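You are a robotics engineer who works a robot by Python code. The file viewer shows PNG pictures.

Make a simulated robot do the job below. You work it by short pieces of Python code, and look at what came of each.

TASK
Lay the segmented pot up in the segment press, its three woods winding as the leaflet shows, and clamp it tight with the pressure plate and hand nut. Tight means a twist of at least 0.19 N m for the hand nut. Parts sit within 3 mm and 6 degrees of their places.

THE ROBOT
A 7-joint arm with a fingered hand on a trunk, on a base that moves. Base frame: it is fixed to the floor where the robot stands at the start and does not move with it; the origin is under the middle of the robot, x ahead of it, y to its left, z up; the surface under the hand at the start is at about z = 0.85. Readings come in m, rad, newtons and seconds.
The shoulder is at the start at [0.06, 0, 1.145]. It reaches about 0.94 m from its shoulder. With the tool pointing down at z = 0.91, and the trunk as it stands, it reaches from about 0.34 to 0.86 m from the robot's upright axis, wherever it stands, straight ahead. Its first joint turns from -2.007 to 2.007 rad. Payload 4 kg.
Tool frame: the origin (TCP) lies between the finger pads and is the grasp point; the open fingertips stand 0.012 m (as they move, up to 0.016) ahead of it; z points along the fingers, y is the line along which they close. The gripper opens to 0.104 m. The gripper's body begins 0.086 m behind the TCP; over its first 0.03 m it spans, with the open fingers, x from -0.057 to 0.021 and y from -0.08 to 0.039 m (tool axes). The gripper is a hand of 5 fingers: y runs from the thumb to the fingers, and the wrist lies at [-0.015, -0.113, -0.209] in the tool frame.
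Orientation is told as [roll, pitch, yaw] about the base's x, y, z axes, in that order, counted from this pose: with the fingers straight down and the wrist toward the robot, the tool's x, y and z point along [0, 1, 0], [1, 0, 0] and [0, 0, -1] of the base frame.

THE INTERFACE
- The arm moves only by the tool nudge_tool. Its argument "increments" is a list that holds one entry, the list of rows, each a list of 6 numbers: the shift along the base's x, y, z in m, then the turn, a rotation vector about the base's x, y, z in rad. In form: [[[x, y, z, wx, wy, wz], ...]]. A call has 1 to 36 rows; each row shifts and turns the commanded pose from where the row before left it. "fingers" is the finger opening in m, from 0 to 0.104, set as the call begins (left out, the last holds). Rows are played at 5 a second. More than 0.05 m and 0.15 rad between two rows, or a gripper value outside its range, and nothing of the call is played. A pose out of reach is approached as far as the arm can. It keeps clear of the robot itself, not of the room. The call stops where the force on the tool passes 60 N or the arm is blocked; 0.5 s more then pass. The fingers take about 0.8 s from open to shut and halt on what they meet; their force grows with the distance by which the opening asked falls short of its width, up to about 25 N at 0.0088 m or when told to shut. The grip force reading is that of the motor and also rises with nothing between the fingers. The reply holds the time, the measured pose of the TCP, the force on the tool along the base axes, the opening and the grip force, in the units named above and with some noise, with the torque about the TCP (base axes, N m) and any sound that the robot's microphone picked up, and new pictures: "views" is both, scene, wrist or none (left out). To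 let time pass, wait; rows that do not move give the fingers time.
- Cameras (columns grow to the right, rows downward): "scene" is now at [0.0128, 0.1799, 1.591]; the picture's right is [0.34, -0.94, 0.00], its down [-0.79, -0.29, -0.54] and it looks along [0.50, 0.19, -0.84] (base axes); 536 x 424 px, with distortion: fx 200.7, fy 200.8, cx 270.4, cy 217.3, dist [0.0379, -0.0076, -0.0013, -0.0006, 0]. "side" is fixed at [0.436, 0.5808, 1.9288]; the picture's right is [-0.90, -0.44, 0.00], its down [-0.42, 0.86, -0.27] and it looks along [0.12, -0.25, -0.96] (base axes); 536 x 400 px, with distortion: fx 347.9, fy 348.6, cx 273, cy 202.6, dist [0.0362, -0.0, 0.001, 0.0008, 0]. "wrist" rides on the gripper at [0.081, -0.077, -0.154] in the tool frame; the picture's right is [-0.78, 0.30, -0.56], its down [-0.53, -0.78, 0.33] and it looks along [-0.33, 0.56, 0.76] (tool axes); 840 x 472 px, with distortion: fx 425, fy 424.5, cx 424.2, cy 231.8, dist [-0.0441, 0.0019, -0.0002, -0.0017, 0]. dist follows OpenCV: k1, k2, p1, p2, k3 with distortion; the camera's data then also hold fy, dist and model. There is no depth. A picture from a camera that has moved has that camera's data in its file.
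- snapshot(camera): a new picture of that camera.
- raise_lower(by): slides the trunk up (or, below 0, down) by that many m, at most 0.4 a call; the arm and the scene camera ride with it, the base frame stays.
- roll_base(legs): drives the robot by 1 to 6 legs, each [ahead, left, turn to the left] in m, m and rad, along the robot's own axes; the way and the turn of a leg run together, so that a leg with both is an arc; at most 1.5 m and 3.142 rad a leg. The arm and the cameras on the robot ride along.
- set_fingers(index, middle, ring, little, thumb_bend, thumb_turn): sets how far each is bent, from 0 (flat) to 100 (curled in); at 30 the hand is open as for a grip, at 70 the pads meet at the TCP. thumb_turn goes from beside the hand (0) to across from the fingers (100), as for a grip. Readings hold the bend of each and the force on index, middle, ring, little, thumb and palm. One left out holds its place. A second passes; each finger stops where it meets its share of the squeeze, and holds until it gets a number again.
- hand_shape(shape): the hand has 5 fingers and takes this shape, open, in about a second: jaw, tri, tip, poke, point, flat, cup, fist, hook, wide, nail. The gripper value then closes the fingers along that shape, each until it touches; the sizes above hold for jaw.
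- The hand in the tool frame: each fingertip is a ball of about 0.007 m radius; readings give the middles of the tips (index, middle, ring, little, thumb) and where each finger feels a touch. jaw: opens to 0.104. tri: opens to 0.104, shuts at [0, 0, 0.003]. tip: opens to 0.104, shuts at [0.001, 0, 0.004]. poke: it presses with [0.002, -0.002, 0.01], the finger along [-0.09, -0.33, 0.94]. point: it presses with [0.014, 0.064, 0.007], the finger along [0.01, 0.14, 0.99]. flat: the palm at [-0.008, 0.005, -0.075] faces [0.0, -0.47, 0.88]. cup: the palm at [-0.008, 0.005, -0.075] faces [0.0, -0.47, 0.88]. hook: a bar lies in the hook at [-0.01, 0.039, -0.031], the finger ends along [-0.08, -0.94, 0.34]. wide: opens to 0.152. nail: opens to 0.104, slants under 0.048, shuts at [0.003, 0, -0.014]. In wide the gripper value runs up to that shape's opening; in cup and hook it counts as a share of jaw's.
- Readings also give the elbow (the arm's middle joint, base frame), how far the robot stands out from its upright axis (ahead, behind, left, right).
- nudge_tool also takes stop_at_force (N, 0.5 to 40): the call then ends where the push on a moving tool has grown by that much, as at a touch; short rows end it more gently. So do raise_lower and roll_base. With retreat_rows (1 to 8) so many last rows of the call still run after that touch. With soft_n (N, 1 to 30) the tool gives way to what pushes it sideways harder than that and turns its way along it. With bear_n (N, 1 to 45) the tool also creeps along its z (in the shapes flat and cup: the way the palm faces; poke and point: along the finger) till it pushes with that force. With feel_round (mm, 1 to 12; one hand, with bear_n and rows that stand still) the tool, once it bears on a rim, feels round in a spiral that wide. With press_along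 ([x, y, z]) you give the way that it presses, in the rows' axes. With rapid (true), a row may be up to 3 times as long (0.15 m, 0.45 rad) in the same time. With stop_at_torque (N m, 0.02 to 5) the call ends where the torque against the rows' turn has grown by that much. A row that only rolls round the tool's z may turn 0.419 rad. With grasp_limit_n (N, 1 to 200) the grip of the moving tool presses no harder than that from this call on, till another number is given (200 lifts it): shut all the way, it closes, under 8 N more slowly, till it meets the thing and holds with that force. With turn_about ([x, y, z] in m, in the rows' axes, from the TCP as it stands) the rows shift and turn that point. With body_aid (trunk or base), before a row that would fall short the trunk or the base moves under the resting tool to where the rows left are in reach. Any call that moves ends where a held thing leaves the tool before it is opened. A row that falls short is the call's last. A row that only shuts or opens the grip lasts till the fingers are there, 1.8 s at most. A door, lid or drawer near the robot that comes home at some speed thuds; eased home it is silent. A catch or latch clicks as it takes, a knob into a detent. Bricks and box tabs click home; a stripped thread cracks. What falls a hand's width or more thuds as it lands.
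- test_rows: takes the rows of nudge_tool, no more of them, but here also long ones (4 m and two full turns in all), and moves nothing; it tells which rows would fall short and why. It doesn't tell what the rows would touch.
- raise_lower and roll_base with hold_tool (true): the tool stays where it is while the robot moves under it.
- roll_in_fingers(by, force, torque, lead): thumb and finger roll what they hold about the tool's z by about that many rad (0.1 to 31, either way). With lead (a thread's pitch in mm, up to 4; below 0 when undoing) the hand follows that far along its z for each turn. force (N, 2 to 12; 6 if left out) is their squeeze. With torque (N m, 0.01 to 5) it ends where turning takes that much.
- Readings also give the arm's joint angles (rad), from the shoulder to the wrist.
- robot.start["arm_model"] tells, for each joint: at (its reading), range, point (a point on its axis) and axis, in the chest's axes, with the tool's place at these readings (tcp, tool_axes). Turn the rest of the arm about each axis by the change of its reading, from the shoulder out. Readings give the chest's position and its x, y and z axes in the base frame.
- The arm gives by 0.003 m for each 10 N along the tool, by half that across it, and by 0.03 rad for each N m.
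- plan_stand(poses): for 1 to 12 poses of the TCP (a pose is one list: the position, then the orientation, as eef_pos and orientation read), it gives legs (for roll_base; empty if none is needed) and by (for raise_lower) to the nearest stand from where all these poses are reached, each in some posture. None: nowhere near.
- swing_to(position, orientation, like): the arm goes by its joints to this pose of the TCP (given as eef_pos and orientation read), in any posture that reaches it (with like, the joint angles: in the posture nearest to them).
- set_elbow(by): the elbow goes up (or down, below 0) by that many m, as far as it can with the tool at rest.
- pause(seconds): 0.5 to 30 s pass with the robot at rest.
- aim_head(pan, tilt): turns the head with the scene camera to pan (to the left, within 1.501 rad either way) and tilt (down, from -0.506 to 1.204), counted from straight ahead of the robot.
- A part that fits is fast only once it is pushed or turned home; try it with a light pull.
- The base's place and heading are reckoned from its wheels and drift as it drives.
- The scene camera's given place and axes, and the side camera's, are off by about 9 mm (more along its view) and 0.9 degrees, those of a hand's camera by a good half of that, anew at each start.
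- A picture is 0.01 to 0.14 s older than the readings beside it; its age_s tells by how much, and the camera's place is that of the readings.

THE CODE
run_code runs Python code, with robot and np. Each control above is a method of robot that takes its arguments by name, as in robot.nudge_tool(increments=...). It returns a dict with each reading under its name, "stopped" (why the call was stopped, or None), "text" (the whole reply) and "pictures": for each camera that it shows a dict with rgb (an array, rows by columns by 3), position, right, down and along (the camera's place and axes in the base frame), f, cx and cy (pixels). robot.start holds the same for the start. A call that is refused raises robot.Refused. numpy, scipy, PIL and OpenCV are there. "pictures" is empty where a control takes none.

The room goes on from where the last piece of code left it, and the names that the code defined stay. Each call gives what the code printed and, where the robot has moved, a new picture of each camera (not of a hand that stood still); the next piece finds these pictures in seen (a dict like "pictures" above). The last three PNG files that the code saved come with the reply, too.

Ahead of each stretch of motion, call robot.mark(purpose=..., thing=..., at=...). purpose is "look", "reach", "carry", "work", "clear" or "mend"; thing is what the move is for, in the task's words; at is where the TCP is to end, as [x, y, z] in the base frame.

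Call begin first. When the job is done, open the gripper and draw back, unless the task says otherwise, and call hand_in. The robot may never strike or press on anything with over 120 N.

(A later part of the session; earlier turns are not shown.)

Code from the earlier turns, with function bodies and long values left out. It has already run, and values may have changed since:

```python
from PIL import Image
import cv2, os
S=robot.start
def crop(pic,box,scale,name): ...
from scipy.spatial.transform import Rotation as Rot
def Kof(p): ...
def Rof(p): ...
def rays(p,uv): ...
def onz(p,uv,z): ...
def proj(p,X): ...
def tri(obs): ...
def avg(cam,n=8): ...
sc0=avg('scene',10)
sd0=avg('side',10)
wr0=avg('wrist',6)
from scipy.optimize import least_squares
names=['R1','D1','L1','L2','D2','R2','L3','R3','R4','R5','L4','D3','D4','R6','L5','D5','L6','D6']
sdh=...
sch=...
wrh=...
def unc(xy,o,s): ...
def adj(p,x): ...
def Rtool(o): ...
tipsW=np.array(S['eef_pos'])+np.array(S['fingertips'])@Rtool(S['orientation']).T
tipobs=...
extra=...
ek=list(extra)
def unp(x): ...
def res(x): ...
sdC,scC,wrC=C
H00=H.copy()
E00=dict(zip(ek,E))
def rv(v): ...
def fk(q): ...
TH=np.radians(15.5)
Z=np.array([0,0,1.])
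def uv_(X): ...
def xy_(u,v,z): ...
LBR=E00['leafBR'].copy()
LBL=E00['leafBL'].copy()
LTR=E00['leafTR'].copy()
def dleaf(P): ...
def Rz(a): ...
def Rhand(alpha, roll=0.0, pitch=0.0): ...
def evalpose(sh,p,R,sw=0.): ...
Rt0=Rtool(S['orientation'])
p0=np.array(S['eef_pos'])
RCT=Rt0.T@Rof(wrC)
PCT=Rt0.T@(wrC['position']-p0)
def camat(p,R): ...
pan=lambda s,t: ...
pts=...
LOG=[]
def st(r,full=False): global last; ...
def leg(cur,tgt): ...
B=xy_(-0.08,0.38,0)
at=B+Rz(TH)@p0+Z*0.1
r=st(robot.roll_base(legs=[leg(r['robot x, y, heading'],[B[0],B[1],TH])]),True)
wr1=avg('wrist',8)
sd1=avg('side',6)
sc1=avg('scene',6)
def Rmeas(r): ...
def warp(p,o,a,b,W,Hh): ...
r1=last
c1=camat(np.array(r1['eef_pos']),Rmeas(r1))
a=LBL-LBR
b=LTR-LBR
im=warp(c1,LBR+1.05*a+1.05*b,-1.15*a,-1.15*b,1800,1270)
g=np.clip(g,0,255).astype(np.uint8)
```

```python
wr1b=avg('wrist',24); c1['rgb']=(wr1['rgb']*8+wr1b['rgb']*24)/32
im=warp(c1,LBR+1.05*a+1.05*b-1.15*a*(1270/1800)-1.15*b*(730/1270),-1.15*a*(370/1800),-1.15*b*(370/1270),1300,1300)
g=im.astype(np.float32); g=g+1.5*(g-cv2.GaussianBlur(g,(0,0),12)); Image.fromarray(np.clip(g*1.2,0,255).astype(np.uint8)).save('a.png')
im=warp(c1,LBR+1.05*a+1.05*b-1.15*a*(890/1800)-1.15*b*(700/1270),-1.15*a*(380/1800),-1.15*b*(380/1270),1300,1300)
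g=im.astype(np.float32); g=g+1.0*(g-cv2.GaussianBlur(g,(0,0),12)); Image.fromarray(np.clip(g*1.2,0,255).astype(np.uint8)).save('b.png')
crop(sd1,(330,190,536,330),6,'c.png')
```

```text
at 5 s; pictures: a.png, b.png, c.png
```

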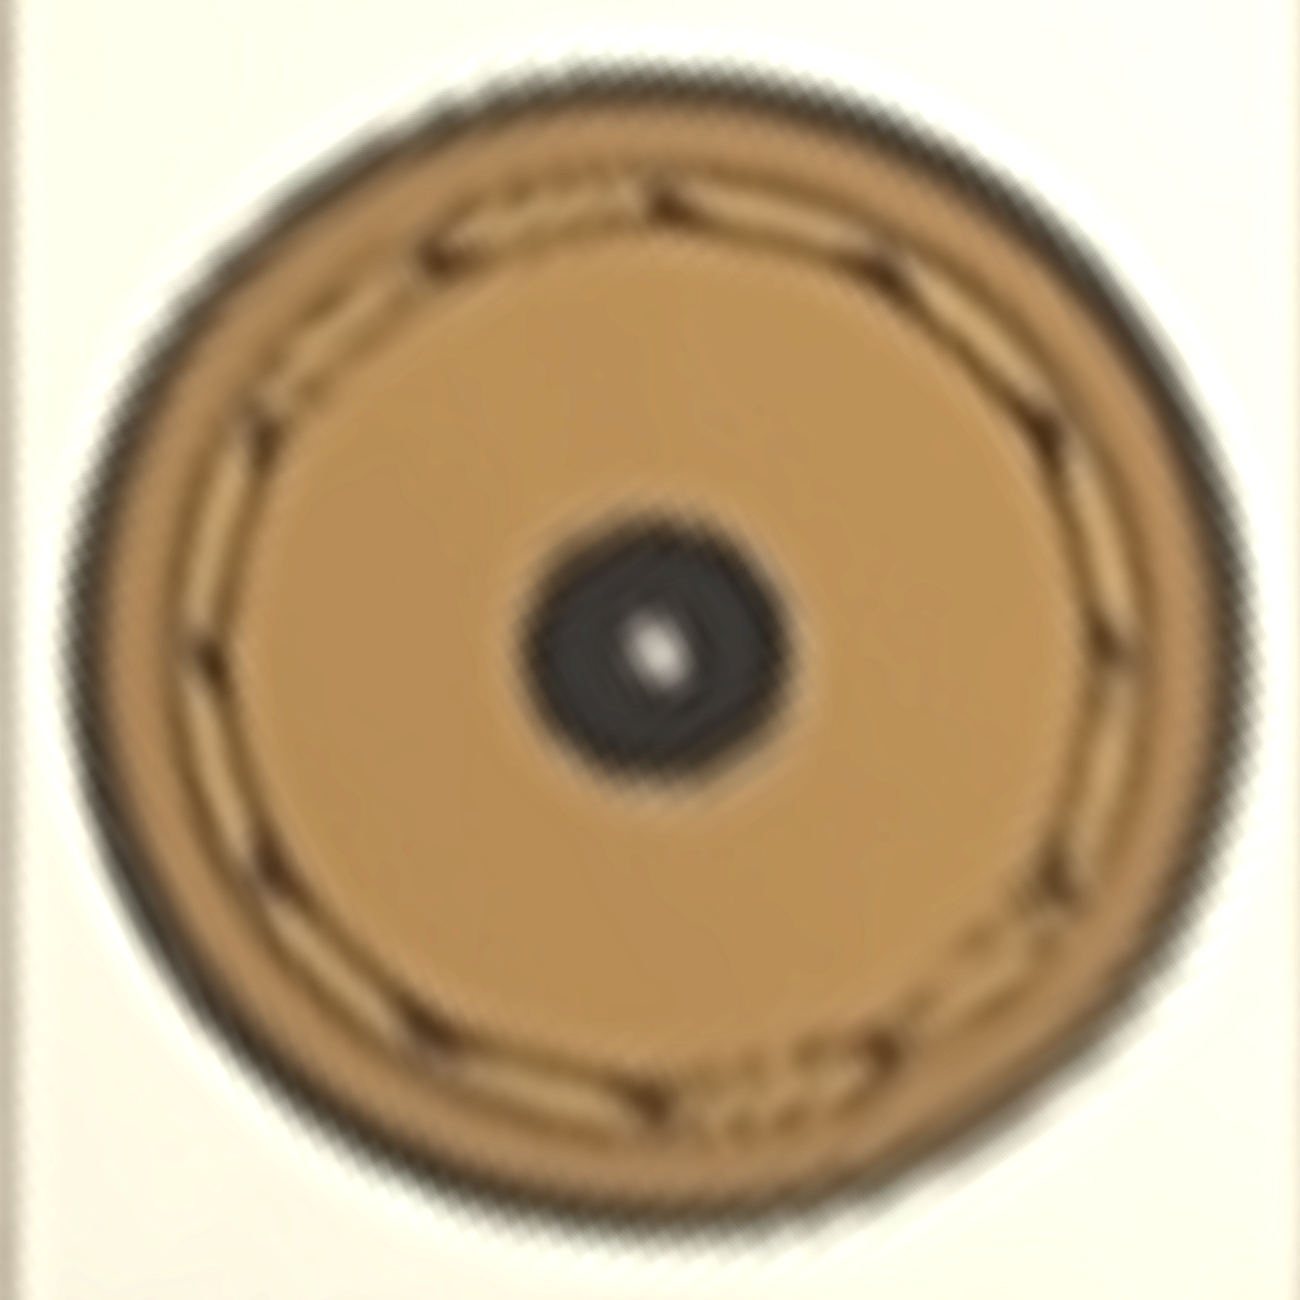

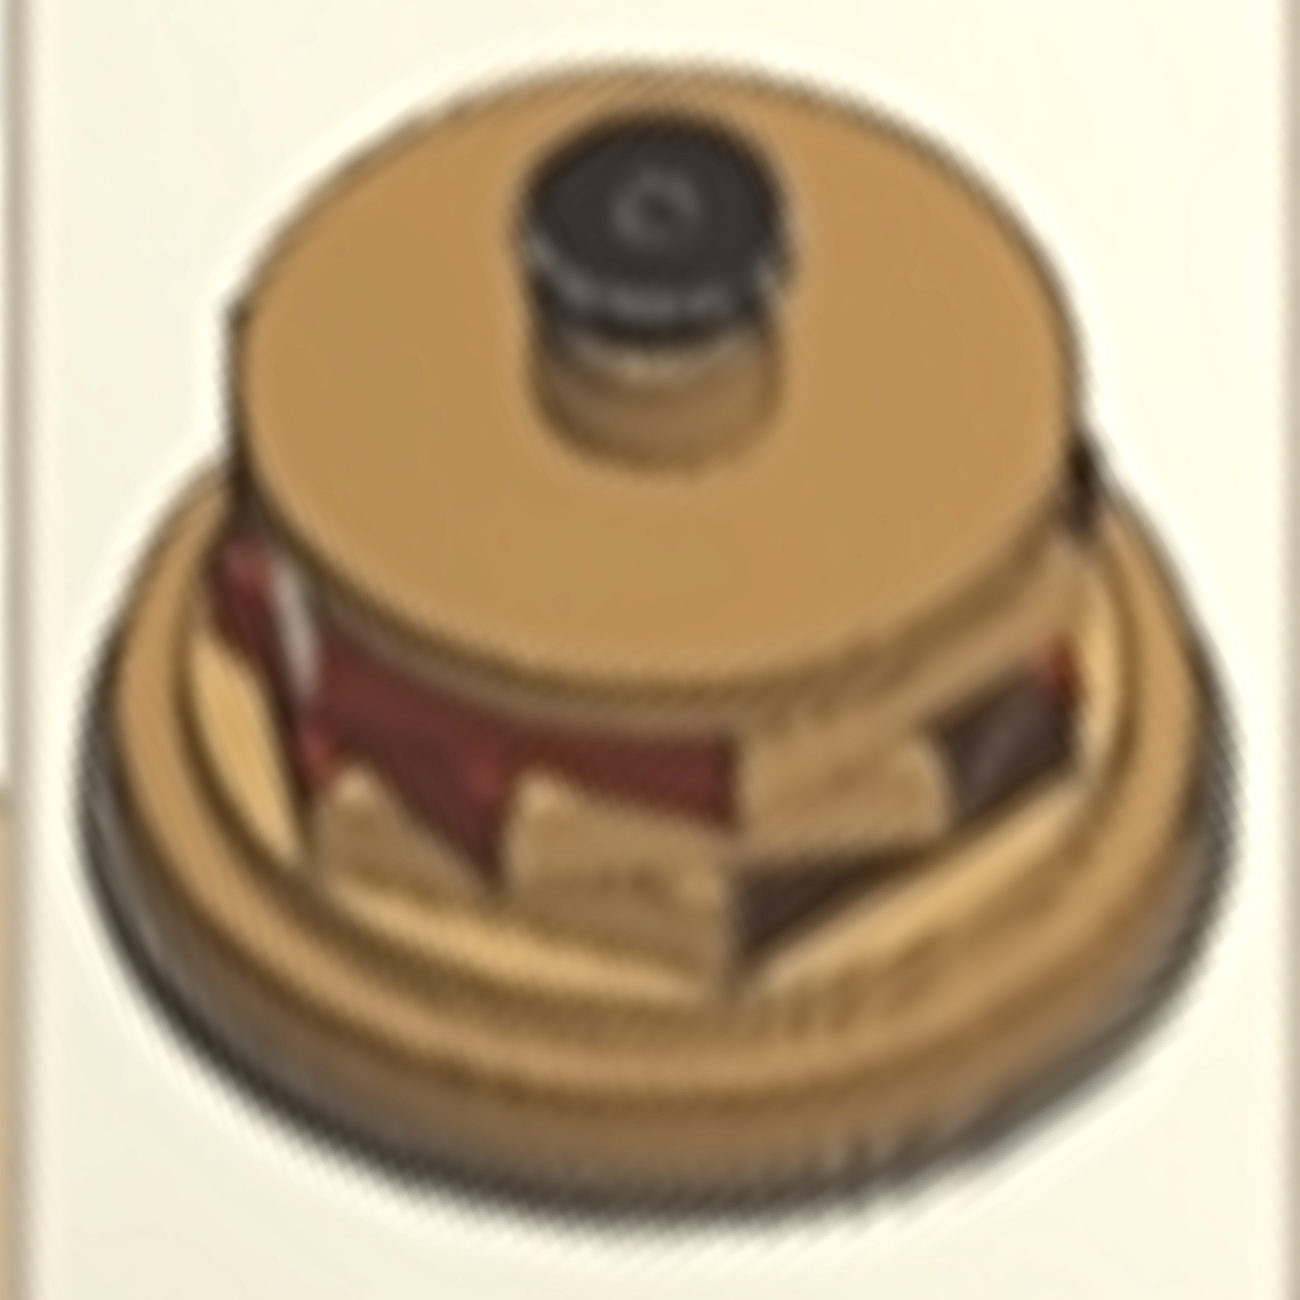

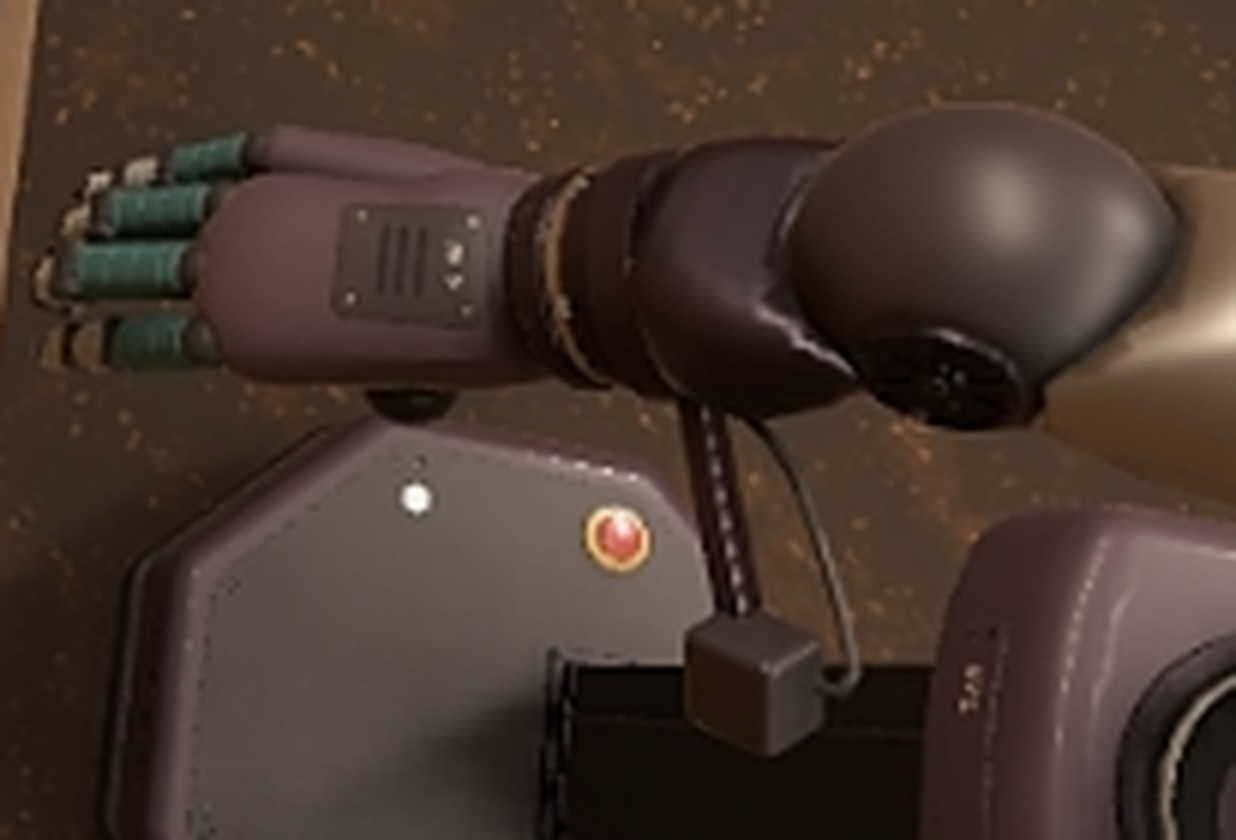

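```python
def scfix(p):
    # carry the start's mount correction along with the head
    q=dict(p); M=Rof(sc0).T@Rof(scC); R=Rof(p)@M; q['position']=p['position']+Rof(p)@(Rof(sc0).T@(scC['position']-sc0['position'])); q['right'],q['down'],q['along']=R.T; return q
s1=scfix(sc1)
print(proj(s1,[LBR,LBL,LTR,E00['matFR'],E00['plate']]))
print('tips in side',proj(sdC,np.array(r1['eef_pos'])+np.array(r1['fingertips'])@Rmeas(r1).T))
crop(sc1,(270,150,536,350),5,'a.png')
crop(wr1,(0,200,400,472),3,'b.png')
```

```text
[[385.0993 247.7099]
 [292.7515 225.1165]
 [418.5457 183.5992]
 [508.695  285.3737]
 [427.1662 219.8694]]
tips in side [[338.65   243.2844]
 [339.205  235.5235]
 [340.9096 226.9096]
 [344.9826 218.2987]
 [397.5242 251.9173]]
at 5 s; pictures: a.png, b.png
```

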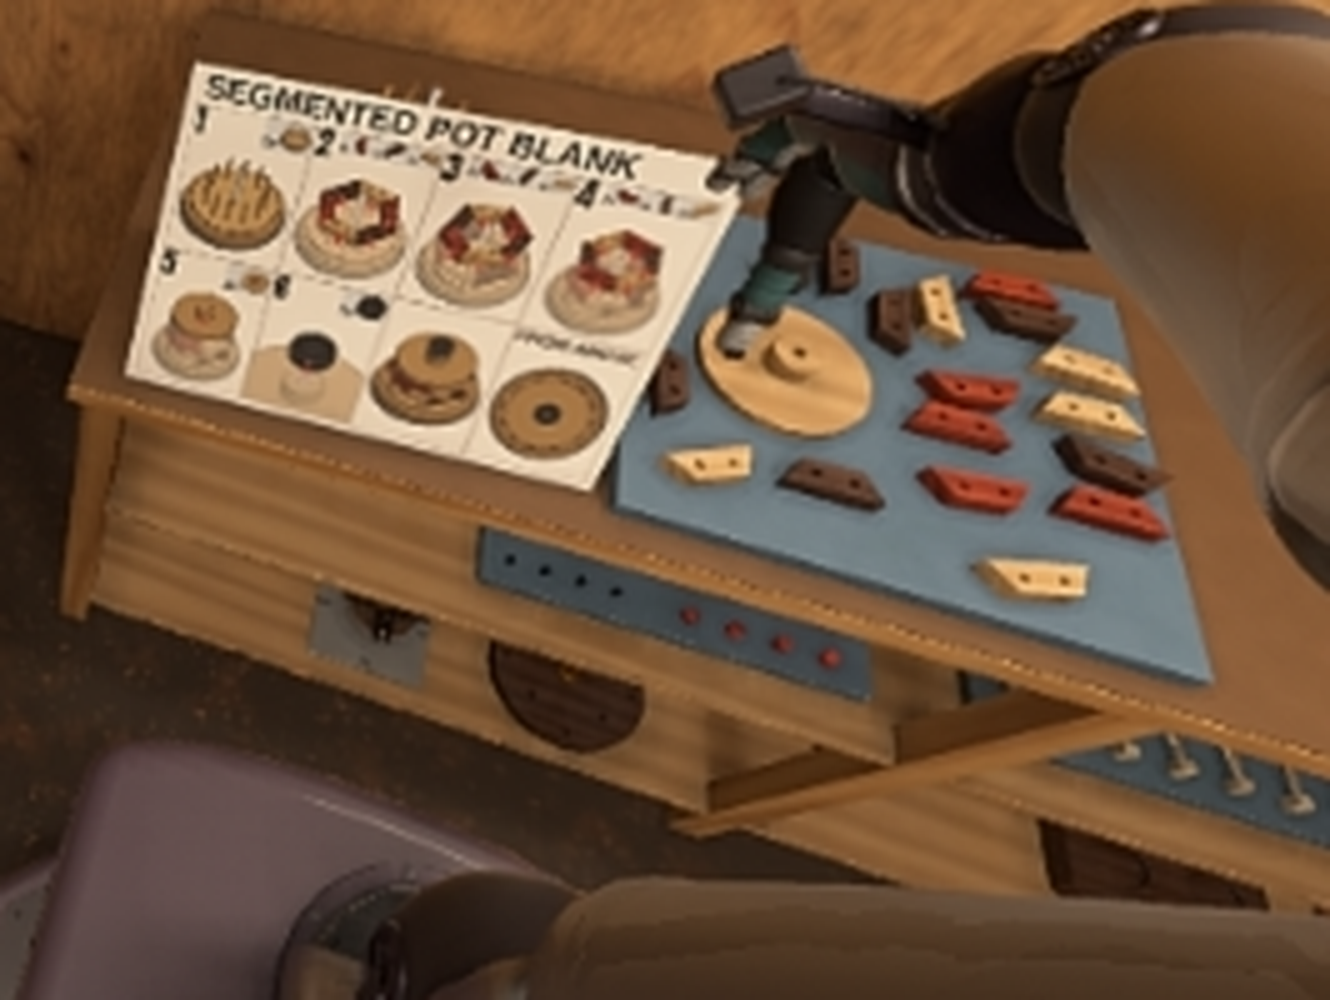

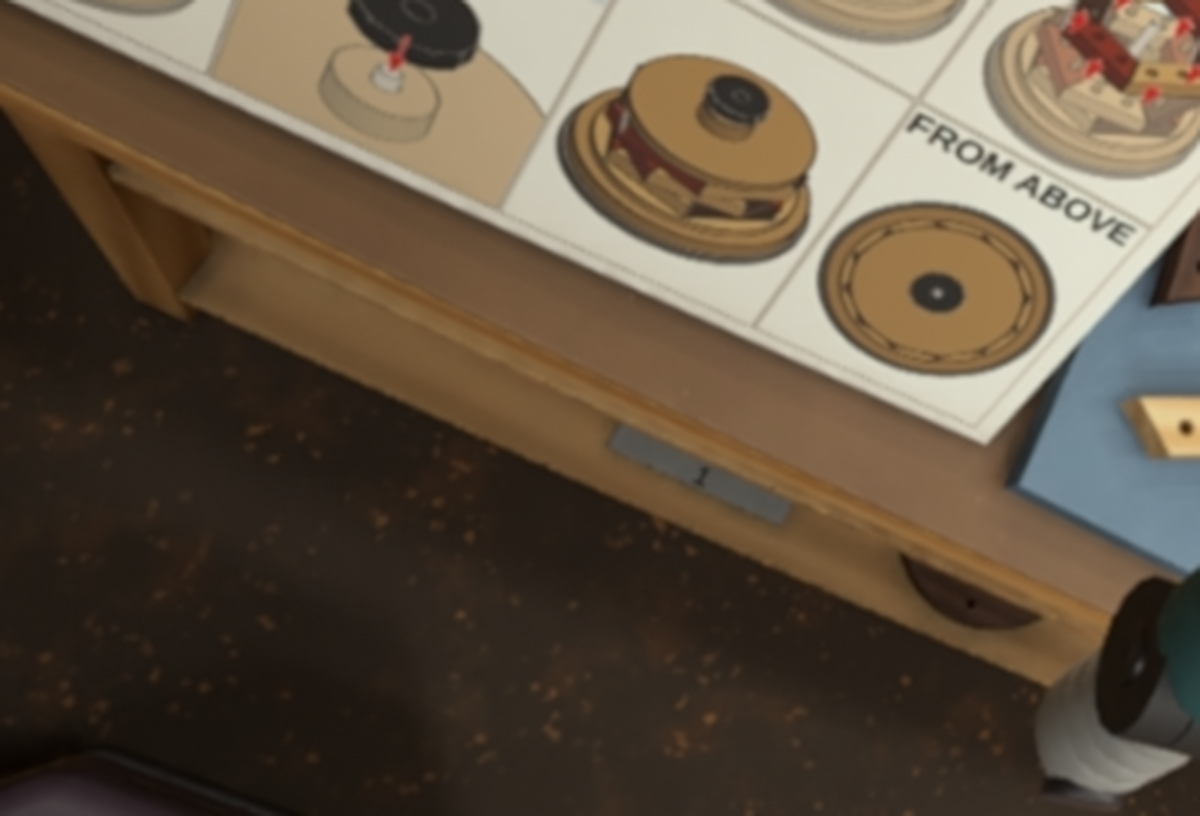

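```python
for nm,A_,B_,C_ in [('shelf corner',(88,600),(182,298),(343,274)),('leg foot',(80,620),(190,320),(352,294)),('grey plate FR',(422,686),(782,525),(652,276)),('leaf BR',(590,491),(987,443),(587,75))]:
    X,e=tri([(s1,unc(A_,(270,150),5)),(c1,unc(B_,(0,200),3)),(scC,unc(C_,(140,215),4.5))]); print(nm,uv_(X),e)
for z in (0.1,0.15,0.2): print(z,uv_(onz(c1,[unc(p,(0,200),3) for p in [(182,298),(600,487),(1040,686)]],z)))
print(uv_(onz(c1,[unc(p,(0,200),3) for p in [(0,82),(600,375),(1110,610)]],0.85)))
print('base front',uv_(onz(c1,[unc(p,(0,200),3) for p in [(100,750),(310,812)]],0.1)))
```

```text
shelf corner [0.4748 0.6246 0.1022] [array([-0. , -0.1]), array([-1. ,  0.3]), array([ 0.3, -0.2])]
leg foot [ 0.4729  0.6313 -0.0043] [array([-0., -0.]), array([-2.1,  0.4]), array([ 0.5, -0.3])]
grey plate FR [0.5064 0.1188 0.1351] [array([-0.3,  0.3]), array([-0.1,  0.9]), array([ 0.1, -0.6])]
leaf BR [0.4604 0.2111 0.8677] [array([-0.1, -0.3]), array([-2.3,  1.6]), array([ 0.5, -0.4])]
0.1 [[ 0.4767  0.6238  0.1   ]
 [ 0.4794  0.2714  0.1   ]
 [ 0.4757 -0.1921  0.1   ]]
0.15 [[ 0.4708  0.6142  0.15  ]
 [ 0.4734  0.2755  0.15  ]
 [ 0.4699 -0.17    0.15  ]]
0.2 [[ 0.4649  0.6046  0.2   ]
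 [ 0.4674  0.2796  0.2   ]
 [ 0.464  -0.1479  0.2   ]]
[[0.4236 0.5631 0.85  ]
 [0.425  0.3535 0.85  ]
 [0.4274 0.1208 0.85  ]]
base front [[0.1807 0.479  0.1   ]
 [0.188  0.3336 0.1   ]]
at 5 s; pictures: none, as the robot has not moved
```

```python
B=xy_(0.168,0.28,0); at=B+Rz(TH)@p0+Z*0.1
robot.mark(purpose='reach',thing='segments and segment press',at=[float(x) for x in at])
r=st(robot.roll_base(legs=[leg(last['robot x, y, heading'],[B[0],B[1],TH])]),True)
r2=r; wr2=avg('wrist',8); sd2=avg('side',6); sc2=avg('scene',6)
crop(wr2,(0,0,440,360),3,'a.png')
```

```text
t 6.8 stop None pos [0.568, 0.3791, 1.235] ori [-0.1  0.1 15.5] F [-1.0, 0.0, -0.2] T [0.0, -0.02, -0.01] w 0.1037 gf 0.1
t: 6.8
eef_pos: [0.568, 0.3791, 1.235]
orientation: [-0.002, 0.002, 0.271]
contact_force: [-1.0, 0.0, -0.2]
torque: [0.0, -0.02, -0.01]
gripper_width: 0.1037
gripper_force: 0.1
shape: jaw
bend: [30.0, 30.0, 30.0, 30.0, 30.0, 97.0]
finger forces: [0.0, 0.1, 0.0, 0.0, 0.1, 0.0]
fingertips: [[0.005, 0.0585, 0.0023], [-0.0112, 0.0593, 0.0037], [-0.0284, 0.059, -0.0009], [-0.0427, 0.0563, -0.0194], [-0.0002, -0.0588, 0.0025]]
joint angles: [-0.017, -0.012, -0.302, 2.018, 0.332, 0.536, -0.522]
elbow: [0.1446, 0.3379, 1.5901]
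trunk travel left (down, up): [-0.823, 0.167]
robot x, y, heading: [0.0875, 0.3202, 0.271]
stands out: [0.551, 0.276, 0.276, 0.276]
chest position: [0.0906, 0.323, 1.2419]
chest axes: [[0.9631, 0.2692, -0.001], [-0.2692, 0.9631, -0.0004], [0.0009, 0.0006, 1.0]]
head pan, tilt: [0.351, 1.002]
at 7 s; pictures: scene, wrist, side, a.png
```

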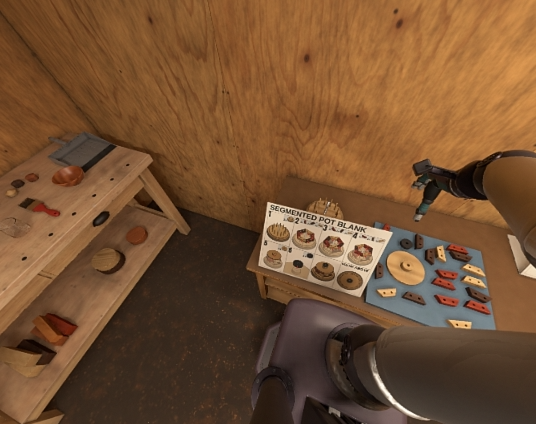

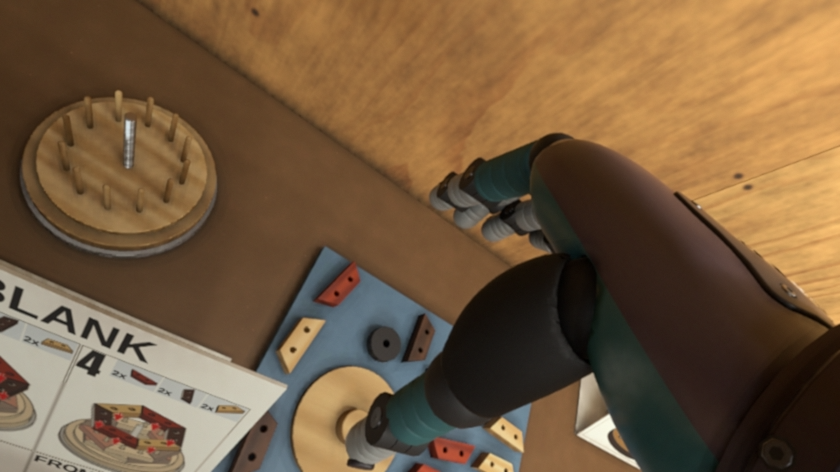

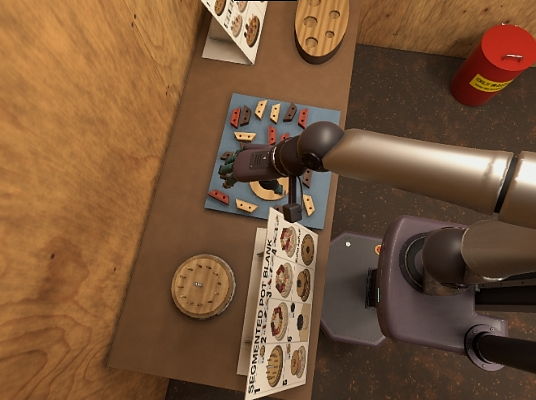

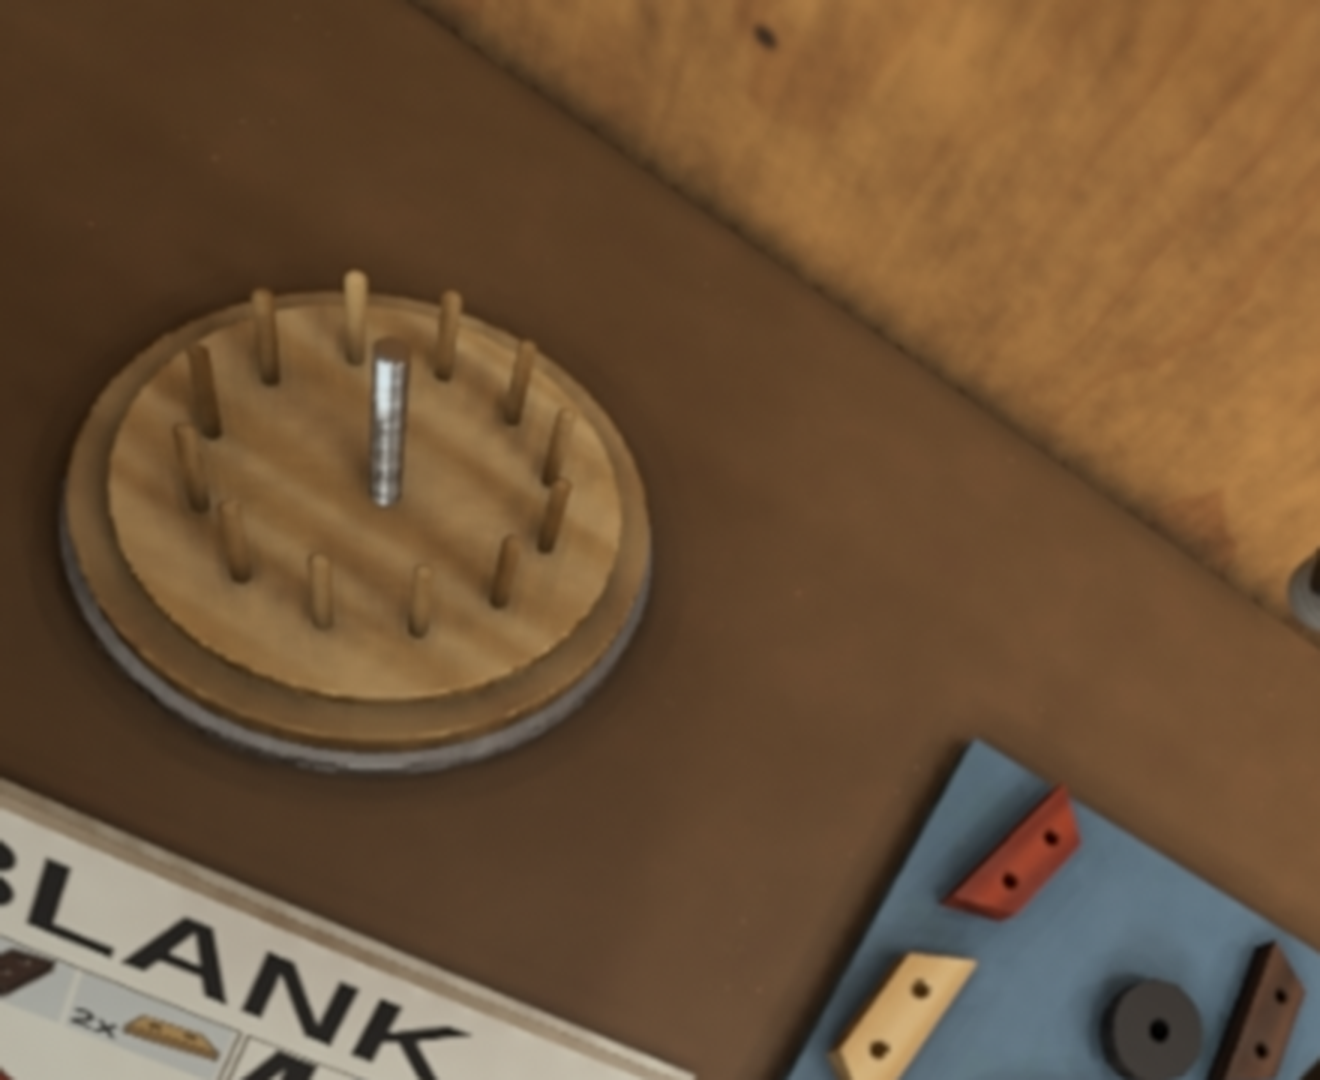

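```python
wr2=avg('wrist',16)
def cropg(pic,box,scale,name,gain=1.0,sharp=0.0):
    a=np.asarray(pic['rgb'] if isinstance(pic,dict) else pic,np.float32)
    if sharp: a=a+sharp*(a-cv2.GaussianBlur(a,(0,0),1.5))
    a=a[box[1]:box[3],box[0]:box[2]]; a=cv2.resize(a,None,fx=scale,fy=scale,interpolation=cv2.INTER_CUBIC)
    a=np.clip(a*gain,0,255).astype(np.uint8)
    if name: Image.fromarray(a).save(name)
    return a
cropg(wr2,(40,80,210,230),8,'a.png',1.5,1.0)
cropg(wr2,(220,235,540,472),4,'b.png',1.2,0.7)
cropg(sc2,(250,185,510,340),6,'c.png',1.1,0.3)
```

```text
at 7 s; pictures: a.png, b.png, c.png
```

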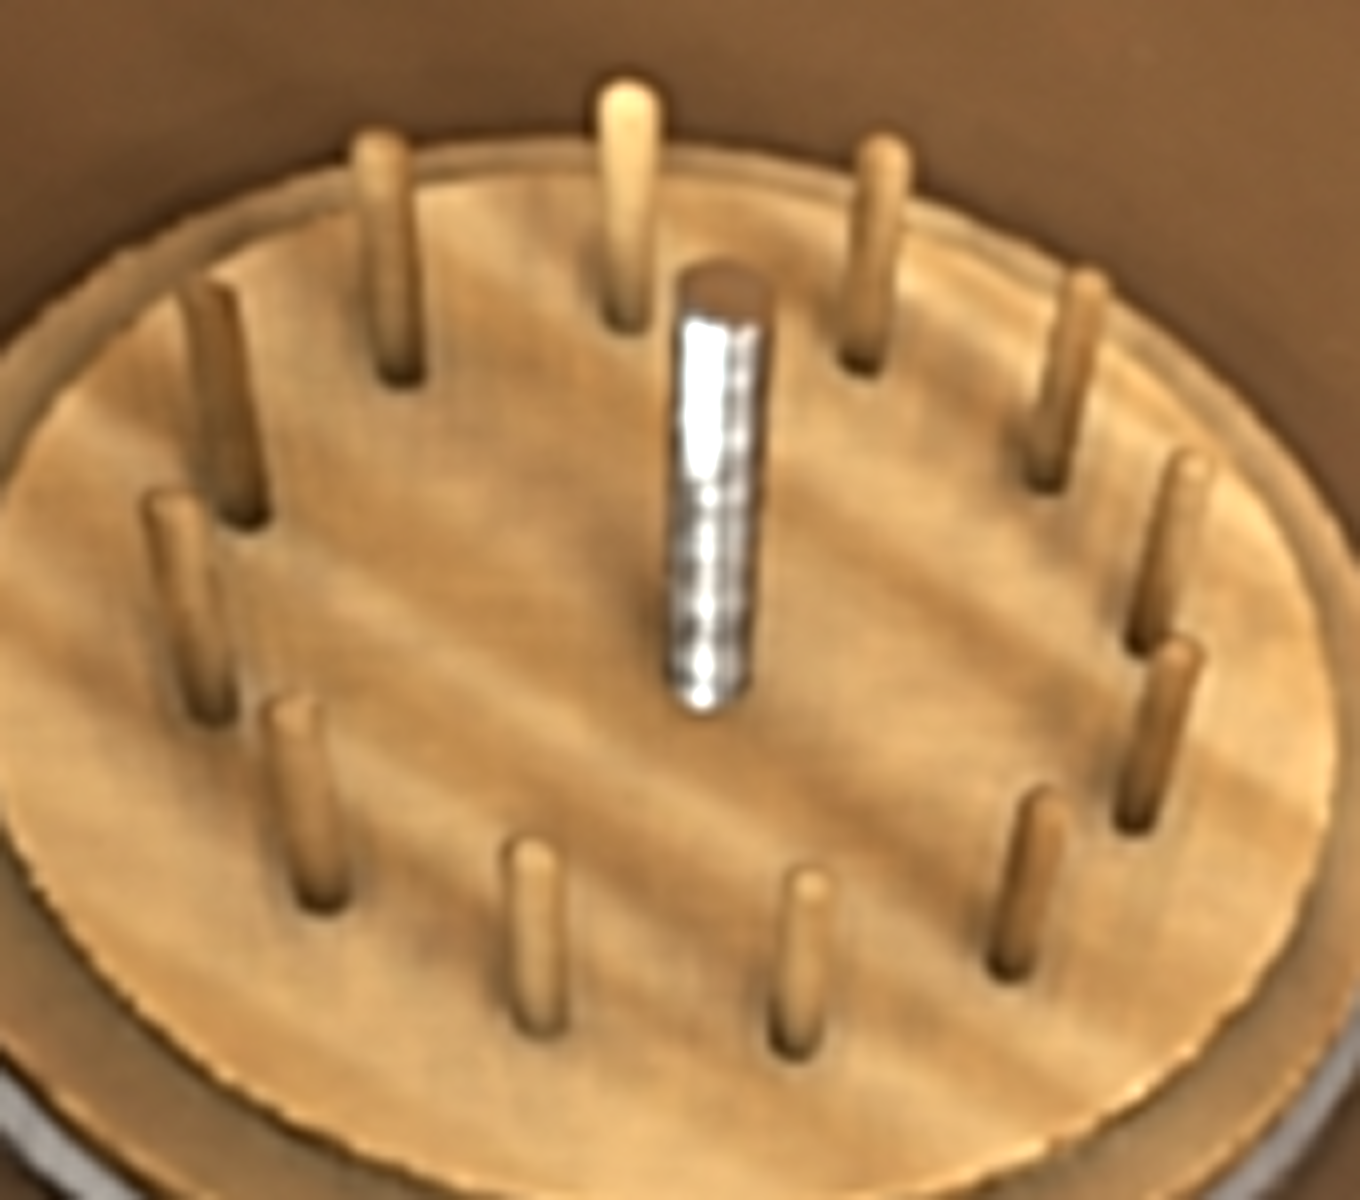

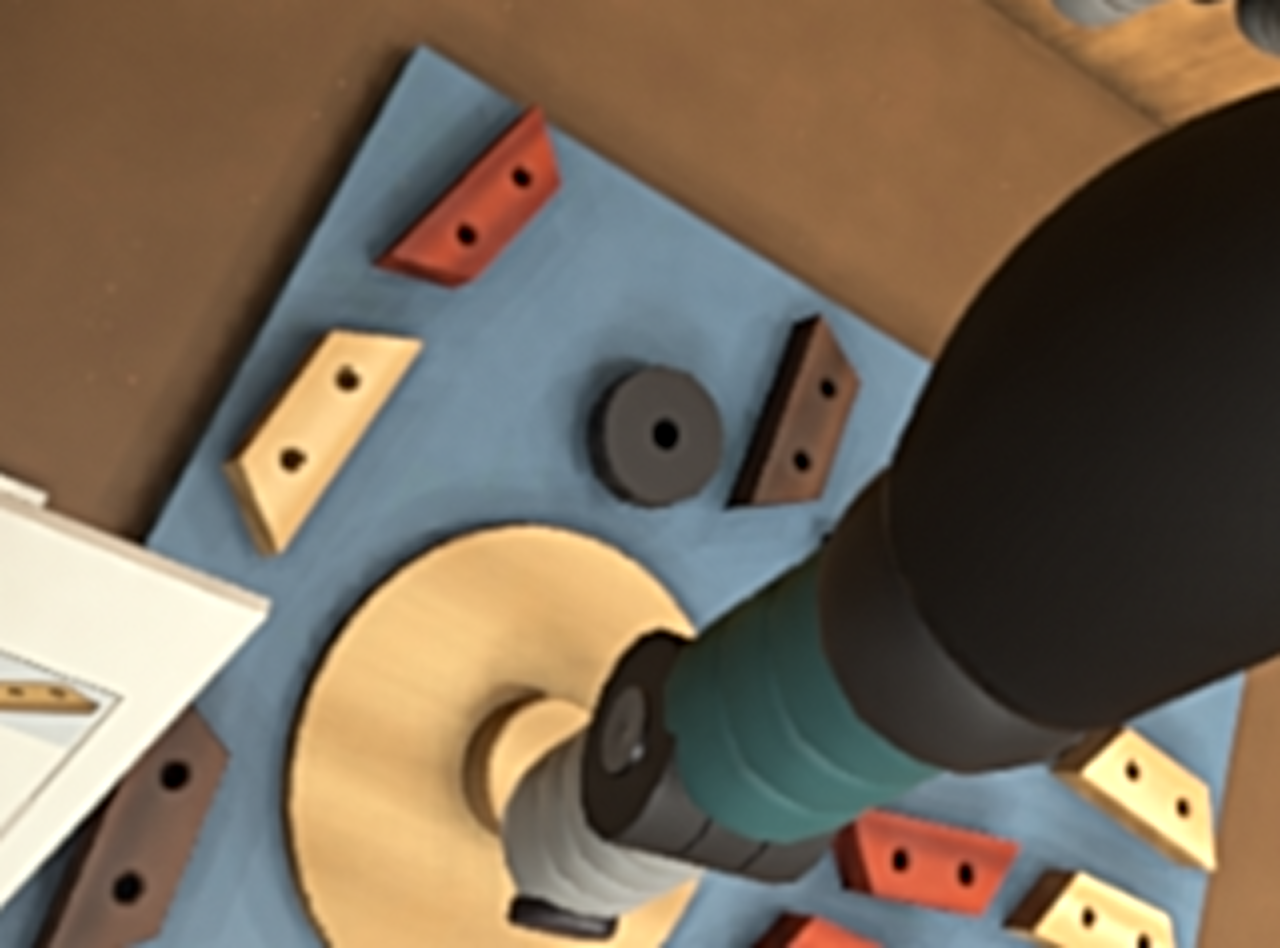

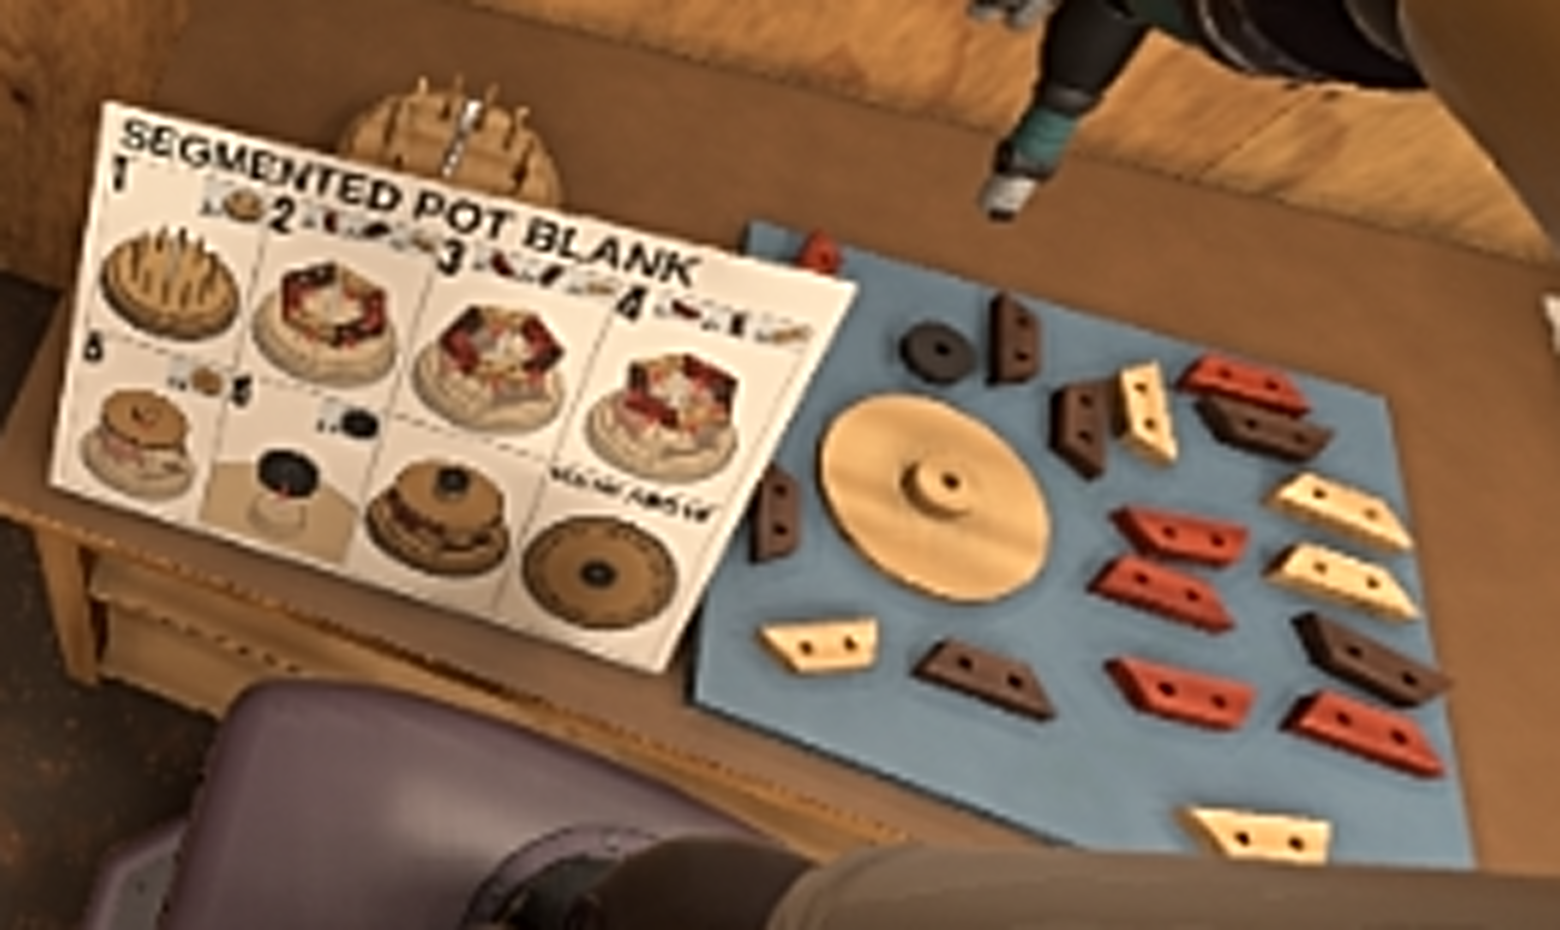

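```python
rs=[robot.snapshot(camera='wrist') for i in range(6)]
print(rs[0].keys())
for x in rs: print(x.get('eef_pos'),x.get('orientation'),x['pictures']['wrist']['position'],x['pictures']['wrist']['along'])
def blob(img,uv,rad):
    g=np.asarray(img,np.float32)[...,0]; uv=np.array(uv,float)
    for it in range(3):
        n=int(np.ceil(rad*2.2))+1; sc=6
        xs=uv[0]+np.arange(-n*sc,n*sc+1)/sc; ys=uv[1]+np.arange(-n*sc,n*sc+1)/sc
        X,Y=np.meshgrid(xs,ys); P=cv2.remap(g,X.astype(np.float32),Y.astype(np.float32),cv2.INTER_CUBIC)
        d=np.hypot(X-uv[0],Y-uv[1]); bg=np.median(P[(d>rad*1.5)&(d<rad*1.9)]); lo=P[d<rad*0.8].min()
        w=np.clip((bg-P)/(bg-lo+1e-6)*2.5-0.6,0,1)*(d<rad*1.5)
        if w.sum()<1: return uv
        uv=np.array([(w*X).sum(),(w*Y).sum()])/w.sum()
    return uv
```

```text
dict_keys(['stopped', 'text', 'taken', 'pictures'])
None None [0.4724 0.4352 1.3887] [ 0.6252 -0.1718 -0.7613]
None None [0.4724 0.4352 1.3887] [ 0.6252 -0.1718 -0.7613]
None None [0.4724 0.4352 1.3887] [ 0.6252 -0.1718 -0.7613]
None None [0.4724 0.4352 1.3887] [ 0.6252 -0.1718 -0.7613]
None None [0.4724 0.4352 1.3887] [ 0.6252 -0.1718 -0.7613]
None None [0.4724 0.4352 1.3887] [ 0.6252 -0.1718 -0.7613]
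at 7 s; pictures: none, as the robot has not moved
```

```python
for r_,w_ in [(S,wr0),(r1,wr1),(r2,wr2)]:
    R=Rmeas(r_); print(R.T@(w_['position']-r_['eef_pos']),np.degrees(Rot.from_matrix(R.T@Rof(w_)).as_rotvec()))
print(S['pictures']['wrist']['position'],wr0['position'])
```

```text
[ 0.0807 -0.0766 -0.1535] [-38.7214  38.5217 143.6311]
[ 0.0802 -0.0762 -0.1537] [-38.6936  38.5496 143.5871]
[ 0.0793 -0.0774 -0.1537] [-38.4471  38.6733 143.5132]
[0.3986 0.0068 1.2893] [0.3986 0.0068 1.2893]
at 7 s; pictures: none, as the robot has not moved
```

```python
VIEWS={}
def addview(name,pic,kind,stand): VIEWS[name]=dict(pic=pic,kind=kind,stand=stand,obs={})
addview('sd0',sd0,'side',-1); addview('sc0',sc0,'scene',0); addview('wr0',wr0,'wrist',0); addview('sc1',sc1,'scene',1); addview('wr1',wr1,'wrist',1); addview('sc2',sc2,'scene',2); addview('wr2',wr2,'wrist',2)
def addholes(vn,d,o,s,rad):
    v=VIEWS[vn]
    for n,hs in d.items():
        for j,h in enumerate(hs):
            if h is None: continue
            u0=unc(h,o,s); u1=blob(v['pic']['rgb'],u0,rad)
            v['obs'][('h',n,j)]=(u1 if np.linalg.norm(u1-u0)<0.8 else u0,0.2)
def addpts(vn,d,o,s,sig=0.5):
    for k,h in d.items(): VIEWS[vn]['obs'][k if isinstance(k,tuple) else ('p',k)]=(unc(h,o,s),sig)
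addholes('sd0',dict(zip(names,sdh)),(195,80),7,1.3); addholes('sc0',sch,(265,155),9,1.0); addholes('wr0',wrh,(0,0),3,3.8)
addholes('wr2',{'R6':[(521,177),(467,234)],'L5':[(347,379),(292,459)],'D5':[(175,775),(127,887)],'D4':[(828,387),(801,461)],'R5':[(965,873),(899,860)],'L1':[(1182,806),(1132,771)],'L2':[None,(1087,917)]},(220,235),4,2.9)
addholes('sc2',{'R1':[(1272,385),(1225,372)],'L1':[(1366,511),(1319,494)],'L2':[(1372,582),(1321,567)],'D2':[(1410,679),(1353,652)],'R2':[(1398,735),(1344,718)],'L3':[(1296,842),(1242,838)],'R3':[(1219,701),(1167,689)],'R4':[(1192,594),(1144,579)],'R5':[(1216,540),(1169,532)],'L4':[(1142,388),(1151,421)],'D3':[(1086,403),(1087,436)],'D4':[(1019,316),(1022,346)],'D5':[(779,491),(778,527)],'L6':[(849,643),(806,648)],'D6':[(1015,680),(965,663)]},(250,185),6,1.0)
addholes('sc1',{'L6':[(731,463),(700,464)],'D6':[(849,483),(817,471)],'L3':[(1064,581),(1025,578)],'R3':[(994,493),(959,487)],'L1':[(1104,373),(1073,362)],'L2':[(1109,412),(1074,404)],'R2':[(1130,516),(1090,503)]},(270,150),5,1.0)
addholes('wr1',{'L6':[(1239,1027),(1186,1027)],'D5':[(1219,815),(1203,867)]},(0,0),3,2.5)
for k in ek:
    for c,uv in extra[k]: VIEWS[['sd0','sc0','wr0'][c]]['obs'][('p',k) if k!='rod' else ('rodtop',)]=(np.array(uv,float),0.6)
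addpts('wr2',{'nut':(665,434),'matBL':(420,46),'leafTR':(268,610)},(220,235),4)
addpts('sc2',{'nut':(941,350),'plate':(950,482),('rodtop',):(472,100),'leafTR':(857,284),'leafBR':(663,672),'leafBL':(50,483),'leafTL':(103,100),'matBL':(751,221),'matBR':(1386,396),'matFL':(694,703)},(250,185),6)
addpts('sc1',{'plate':(799,352),'leafBR':(590,491),'leafBL':(125,374),'leafTL':(196,62),'matFR':(1212,682),'matBR':(1113,298),'matFL':(614,511)},(270,150),5)
addpts('sc0',{'leafTL':(57,98)},(145,145),9)
addpts('wr1',{('rodtop',):(984,104),'leafBR':(987,1043)},(0,0),3,0.8)
tops=[(628,108),(381,158),(208,308),(170,515),(291,720),(533,863),(812,888),(1045,812),(1179,660),(1190,476),(1087,294),(884,160)]
bots=[(628,312),(401,365),(246,507),(212,703),(323,890),(542,1014),(796,1036),(1010,960),(1134,814),(1144,637),(1047,472),(861,355)]
for k in range(12): addpts('wr2',{('pt',(k+1)%12):tops[k],('pb',(k+1)%12):bots[k]},(40,80),8,0.4)   # pin k at 15+30k deg in the bench frame
addpts('wr2',{('rodtop',):(724,292),('rodbot',):(705,682)},(40,80),8,0.4)
sb=[(490,260),(600,275),(685,350),(720,465),(700,585),(615,680),(500,715),(385,700),(305,625),(275,505),(300,385),(385,300)]
for k in range(12): addpts('sd0',{('pb',(9-k)%12):sb[k]},(160,245),12,0.7)
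for c,k,uv in tipobs:
    if c>0: VIEWS[['sd0','sc0','wr0'][c]]['obs'][('tip',k)]=(np.array(uv,float),1.0 if c==1 else 3.0)
PN=['leafTR','leafBR','leafBL','leafTL','matFR','matBR','matFL','matBL','plate','nut']
E00['leafTL']=LBL+LTR-LBR
PAR={'wrist':np.zeros(6),'scene':np.zeros(6),'side':np.zeros(6),'st0':np.zeros(3),'st1':np.zeros(3),'press':np.array([0.634,0.62,TH,0.054,0.89,0.925,0.97]),'zs':np.array([0.88])}
for i,n in enumerate(names):
    d=H00[2*i]-H00[2*i+1]; PAR['s'+n]=np.r_[(H00[2*i]+H00[2*i+1])[:2]/2,np.arctan2(d[1],d[0])]
for k in PN: PAR['p'+k]=E00[k].copy()
def mount(p,x):
    q=dict(p); R=Rof(p); q['position']=p['position']+R@x[:3]; q['right'],q['down'],q['along']=(R@rv(x[3:])).T; return q
STC={0:np.zeros(3),1:np.array([-0.174,0.34,0])}
def camof(vn,P):
    v=VIEWS[vn]; q=mount(v['pic'],P[v['kind']])
    if 'v'+vn in P: q=mount(q,P['v'+vn])
    if v['stand'] in (0,1):
        x=P['st%d'%v['stand']]; c=STC[v['stand']]; R=Rz(x[2]); q['position']=c+R@(q['position']-c)+np.r_[x[:2],0]
        for k in('right','down','along'): q[k]=R@q[k]
    return q
def point(k,P):
    pr=P['press']
    if k[0]=='h':
        s=P['s'+k[1]]; h=pr[3]*np.sin(np.pi/12)*(1 if k[2]==0 else -1); return np.array([s[0]+h*np.cos(s[2]),s[1]+h*np.sin(s[2]),P['zs'][0]])
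    if k[0]=='p': return P['p'+k[1]]
    if k[0] in('pt','pb'):
        a=pr[2]+np.radians(15+30*k[1]); return np.array([pr[0]+pr[3]*np.cos(a),pr[1]+pr[3]*np.sin(a),pr[5] if k[0]=='pt' else pr[4]])
    if k[0]=='rodtop': return np.array([pr[0],pr[1],pr[6]])
    if k[0]=='rodbot': return np.array([pr[0],pr[1],pr[4]])
    if k[0]=='tip':
        x=P['st0']; return Rz(x[2])@tipsW[k[1]]+np.r_[x[:2],0]
PRI={'wrist':[.004]*3+[.007]*3,'scene':[.007]*3+[.012]*3,'side':[.015]*3+[.015]*3,'st0':[.008,.008,.01],'st1':[.005,.005,.007]}
def bundle(verbose=True):
    for vn,v in VIEWS.items():
        if v['kind']!='side' and 'v'+vn not in PAR: PAR['v'+vn]=np.zeros(6); PRI['v'+vn]=([.0004]*3+[.001]*3) if v['kind']=='wrist' else [.001]*3+[.002]*3
    keys=list(PAR); idx=np.cumsum([0]+[len(PAR[k]) for k in keys])
    un=lambda x:{k:x[idx[i]:idx[i+1]] for i,k in enumerate(keys)}
    def rs(x,det=False):
        P=un(x); out=[]; cache={}
        for vn,v in VIEWS.items():
            if not v['obs']: continue
            X=[]
            for k in v['obs']:
                if k not in cache: cache[k]=point(k,P)
                X.append(cache[k])
            e=proj(camof(vn,P),np.array(X))-np.array([o[0] for o in v['obs'].values()])
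            if det: print(vn,len(e),'rms %.2f'%np.sqrt((e**2).mean()),[(k,np.round(x_,1).tolist()) for k,x_,o in zip(v['obs'],e,v['obs'].values()) if np.abs(x_).max()>3.5*o[1]])
            out.append((e/np.array([o[1] for o in v['obs'].values()])[:,None]).ravel())
        for k,s in PRI.items(): out.append(P[k]/np.array(s))
        return np.concatenate(out)
    f=least_squares(rs,np.concatenate([PAR[k] for k in keys]),loss='soft_l1',f_scale=2,x_scale=0.001,max_nfev=30)
    PAR.update({k:v.copy() for k,v in un(f.x).items()})
    sd=un(np.sqrt(np.abs(np.diag(np.linalg.pinv(f.jac.T@f.jac)))))
    if verbose:
        rs(f.x,True)
        for k in ['wrist','scene','side','st0','st1','press','zs']: print(k,PAR[k],'+-',sd[k])
    return sd
import time; t0=time.time(); sd=bundle(); print(time.time()-t0)
for k in PN: print(k,uv_(PAR['p'+k]))
```

```text
sd0 58 rms 0.27 []
sc0 48 rms 0.28 []
wr0 32 rms 0.47 []
sc1 21 rms 0.41 [(('h', 'D6', 0), [0.8, 0.1]), (('h', 'R3', 0), [1.5, 0.1]), (('h', 'R3', 1), [0.8, -0.2]), (('h', 'L1', 1), [-1.0, -0.3])]
wr1 6 rms 0.16 []
sc2 40 rms 0.26 [(('h', 'D4', 0), [0.4, 1.0]), (('h', 'D4', 1), [-0.2, 1.5])]
wr2 42 rms 0.25 [(('rodbot',), [0.4, -1.8])]
wrist [ 0.002   0.002   0.0035 -0.0125  0.001  -0.0055] +- [0.0009 0.001  0.002  0.0031 0.0022 0.0038]
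scene [ 0.0019  0.0017  0.0016  0.0081 -0.0122  0.0013] +- [0.0033 0.0025 0.0035 0.0022 0.0031 0.0043]
side [ 0.0006 -0.0067 -0.0009  0.0017  0.0133  0.0079] +- [0.0038 0.0031 0.0046 0.0027 0.0036 0.0047]
st0 [-0.0022 -0.0037 -0.0043] +- [0.0024 0.0034 0.0017]
st1 [-0.005   0.0008  0.002 ] +- [0.002  0.002  0.0021]
press [0.6385 0.6157 0.2696 0.0541 0.888  0.9372 0.9831] +- [0.0024 0.0017 0.0051 0.0004 0.0045 0.0041 0.0037]
zs [0.8849] +- [0.0038]
16.68210220336914
leafTR [0.6138 0.2153 1.1117]
leafBR [0.4626 0.2082 0.8565]
leafBL [0.4407 0.6278 0.8538]
leafTL [0.594  0.6369 1.1101]
matFR [ 0.4474 -0.2292  0.8668]
matBR [ 0.8273 -0.2331  0.8667]
matFL [0.4509 0.1886 0.8584]
matBL [0.8312 0.1872 0.8648]
plate [0.6393 0.0605 0.8988]
nut [0.7473 0.0604 0.8868]
at 7 s; pictures: none, as the robot has not moved
```

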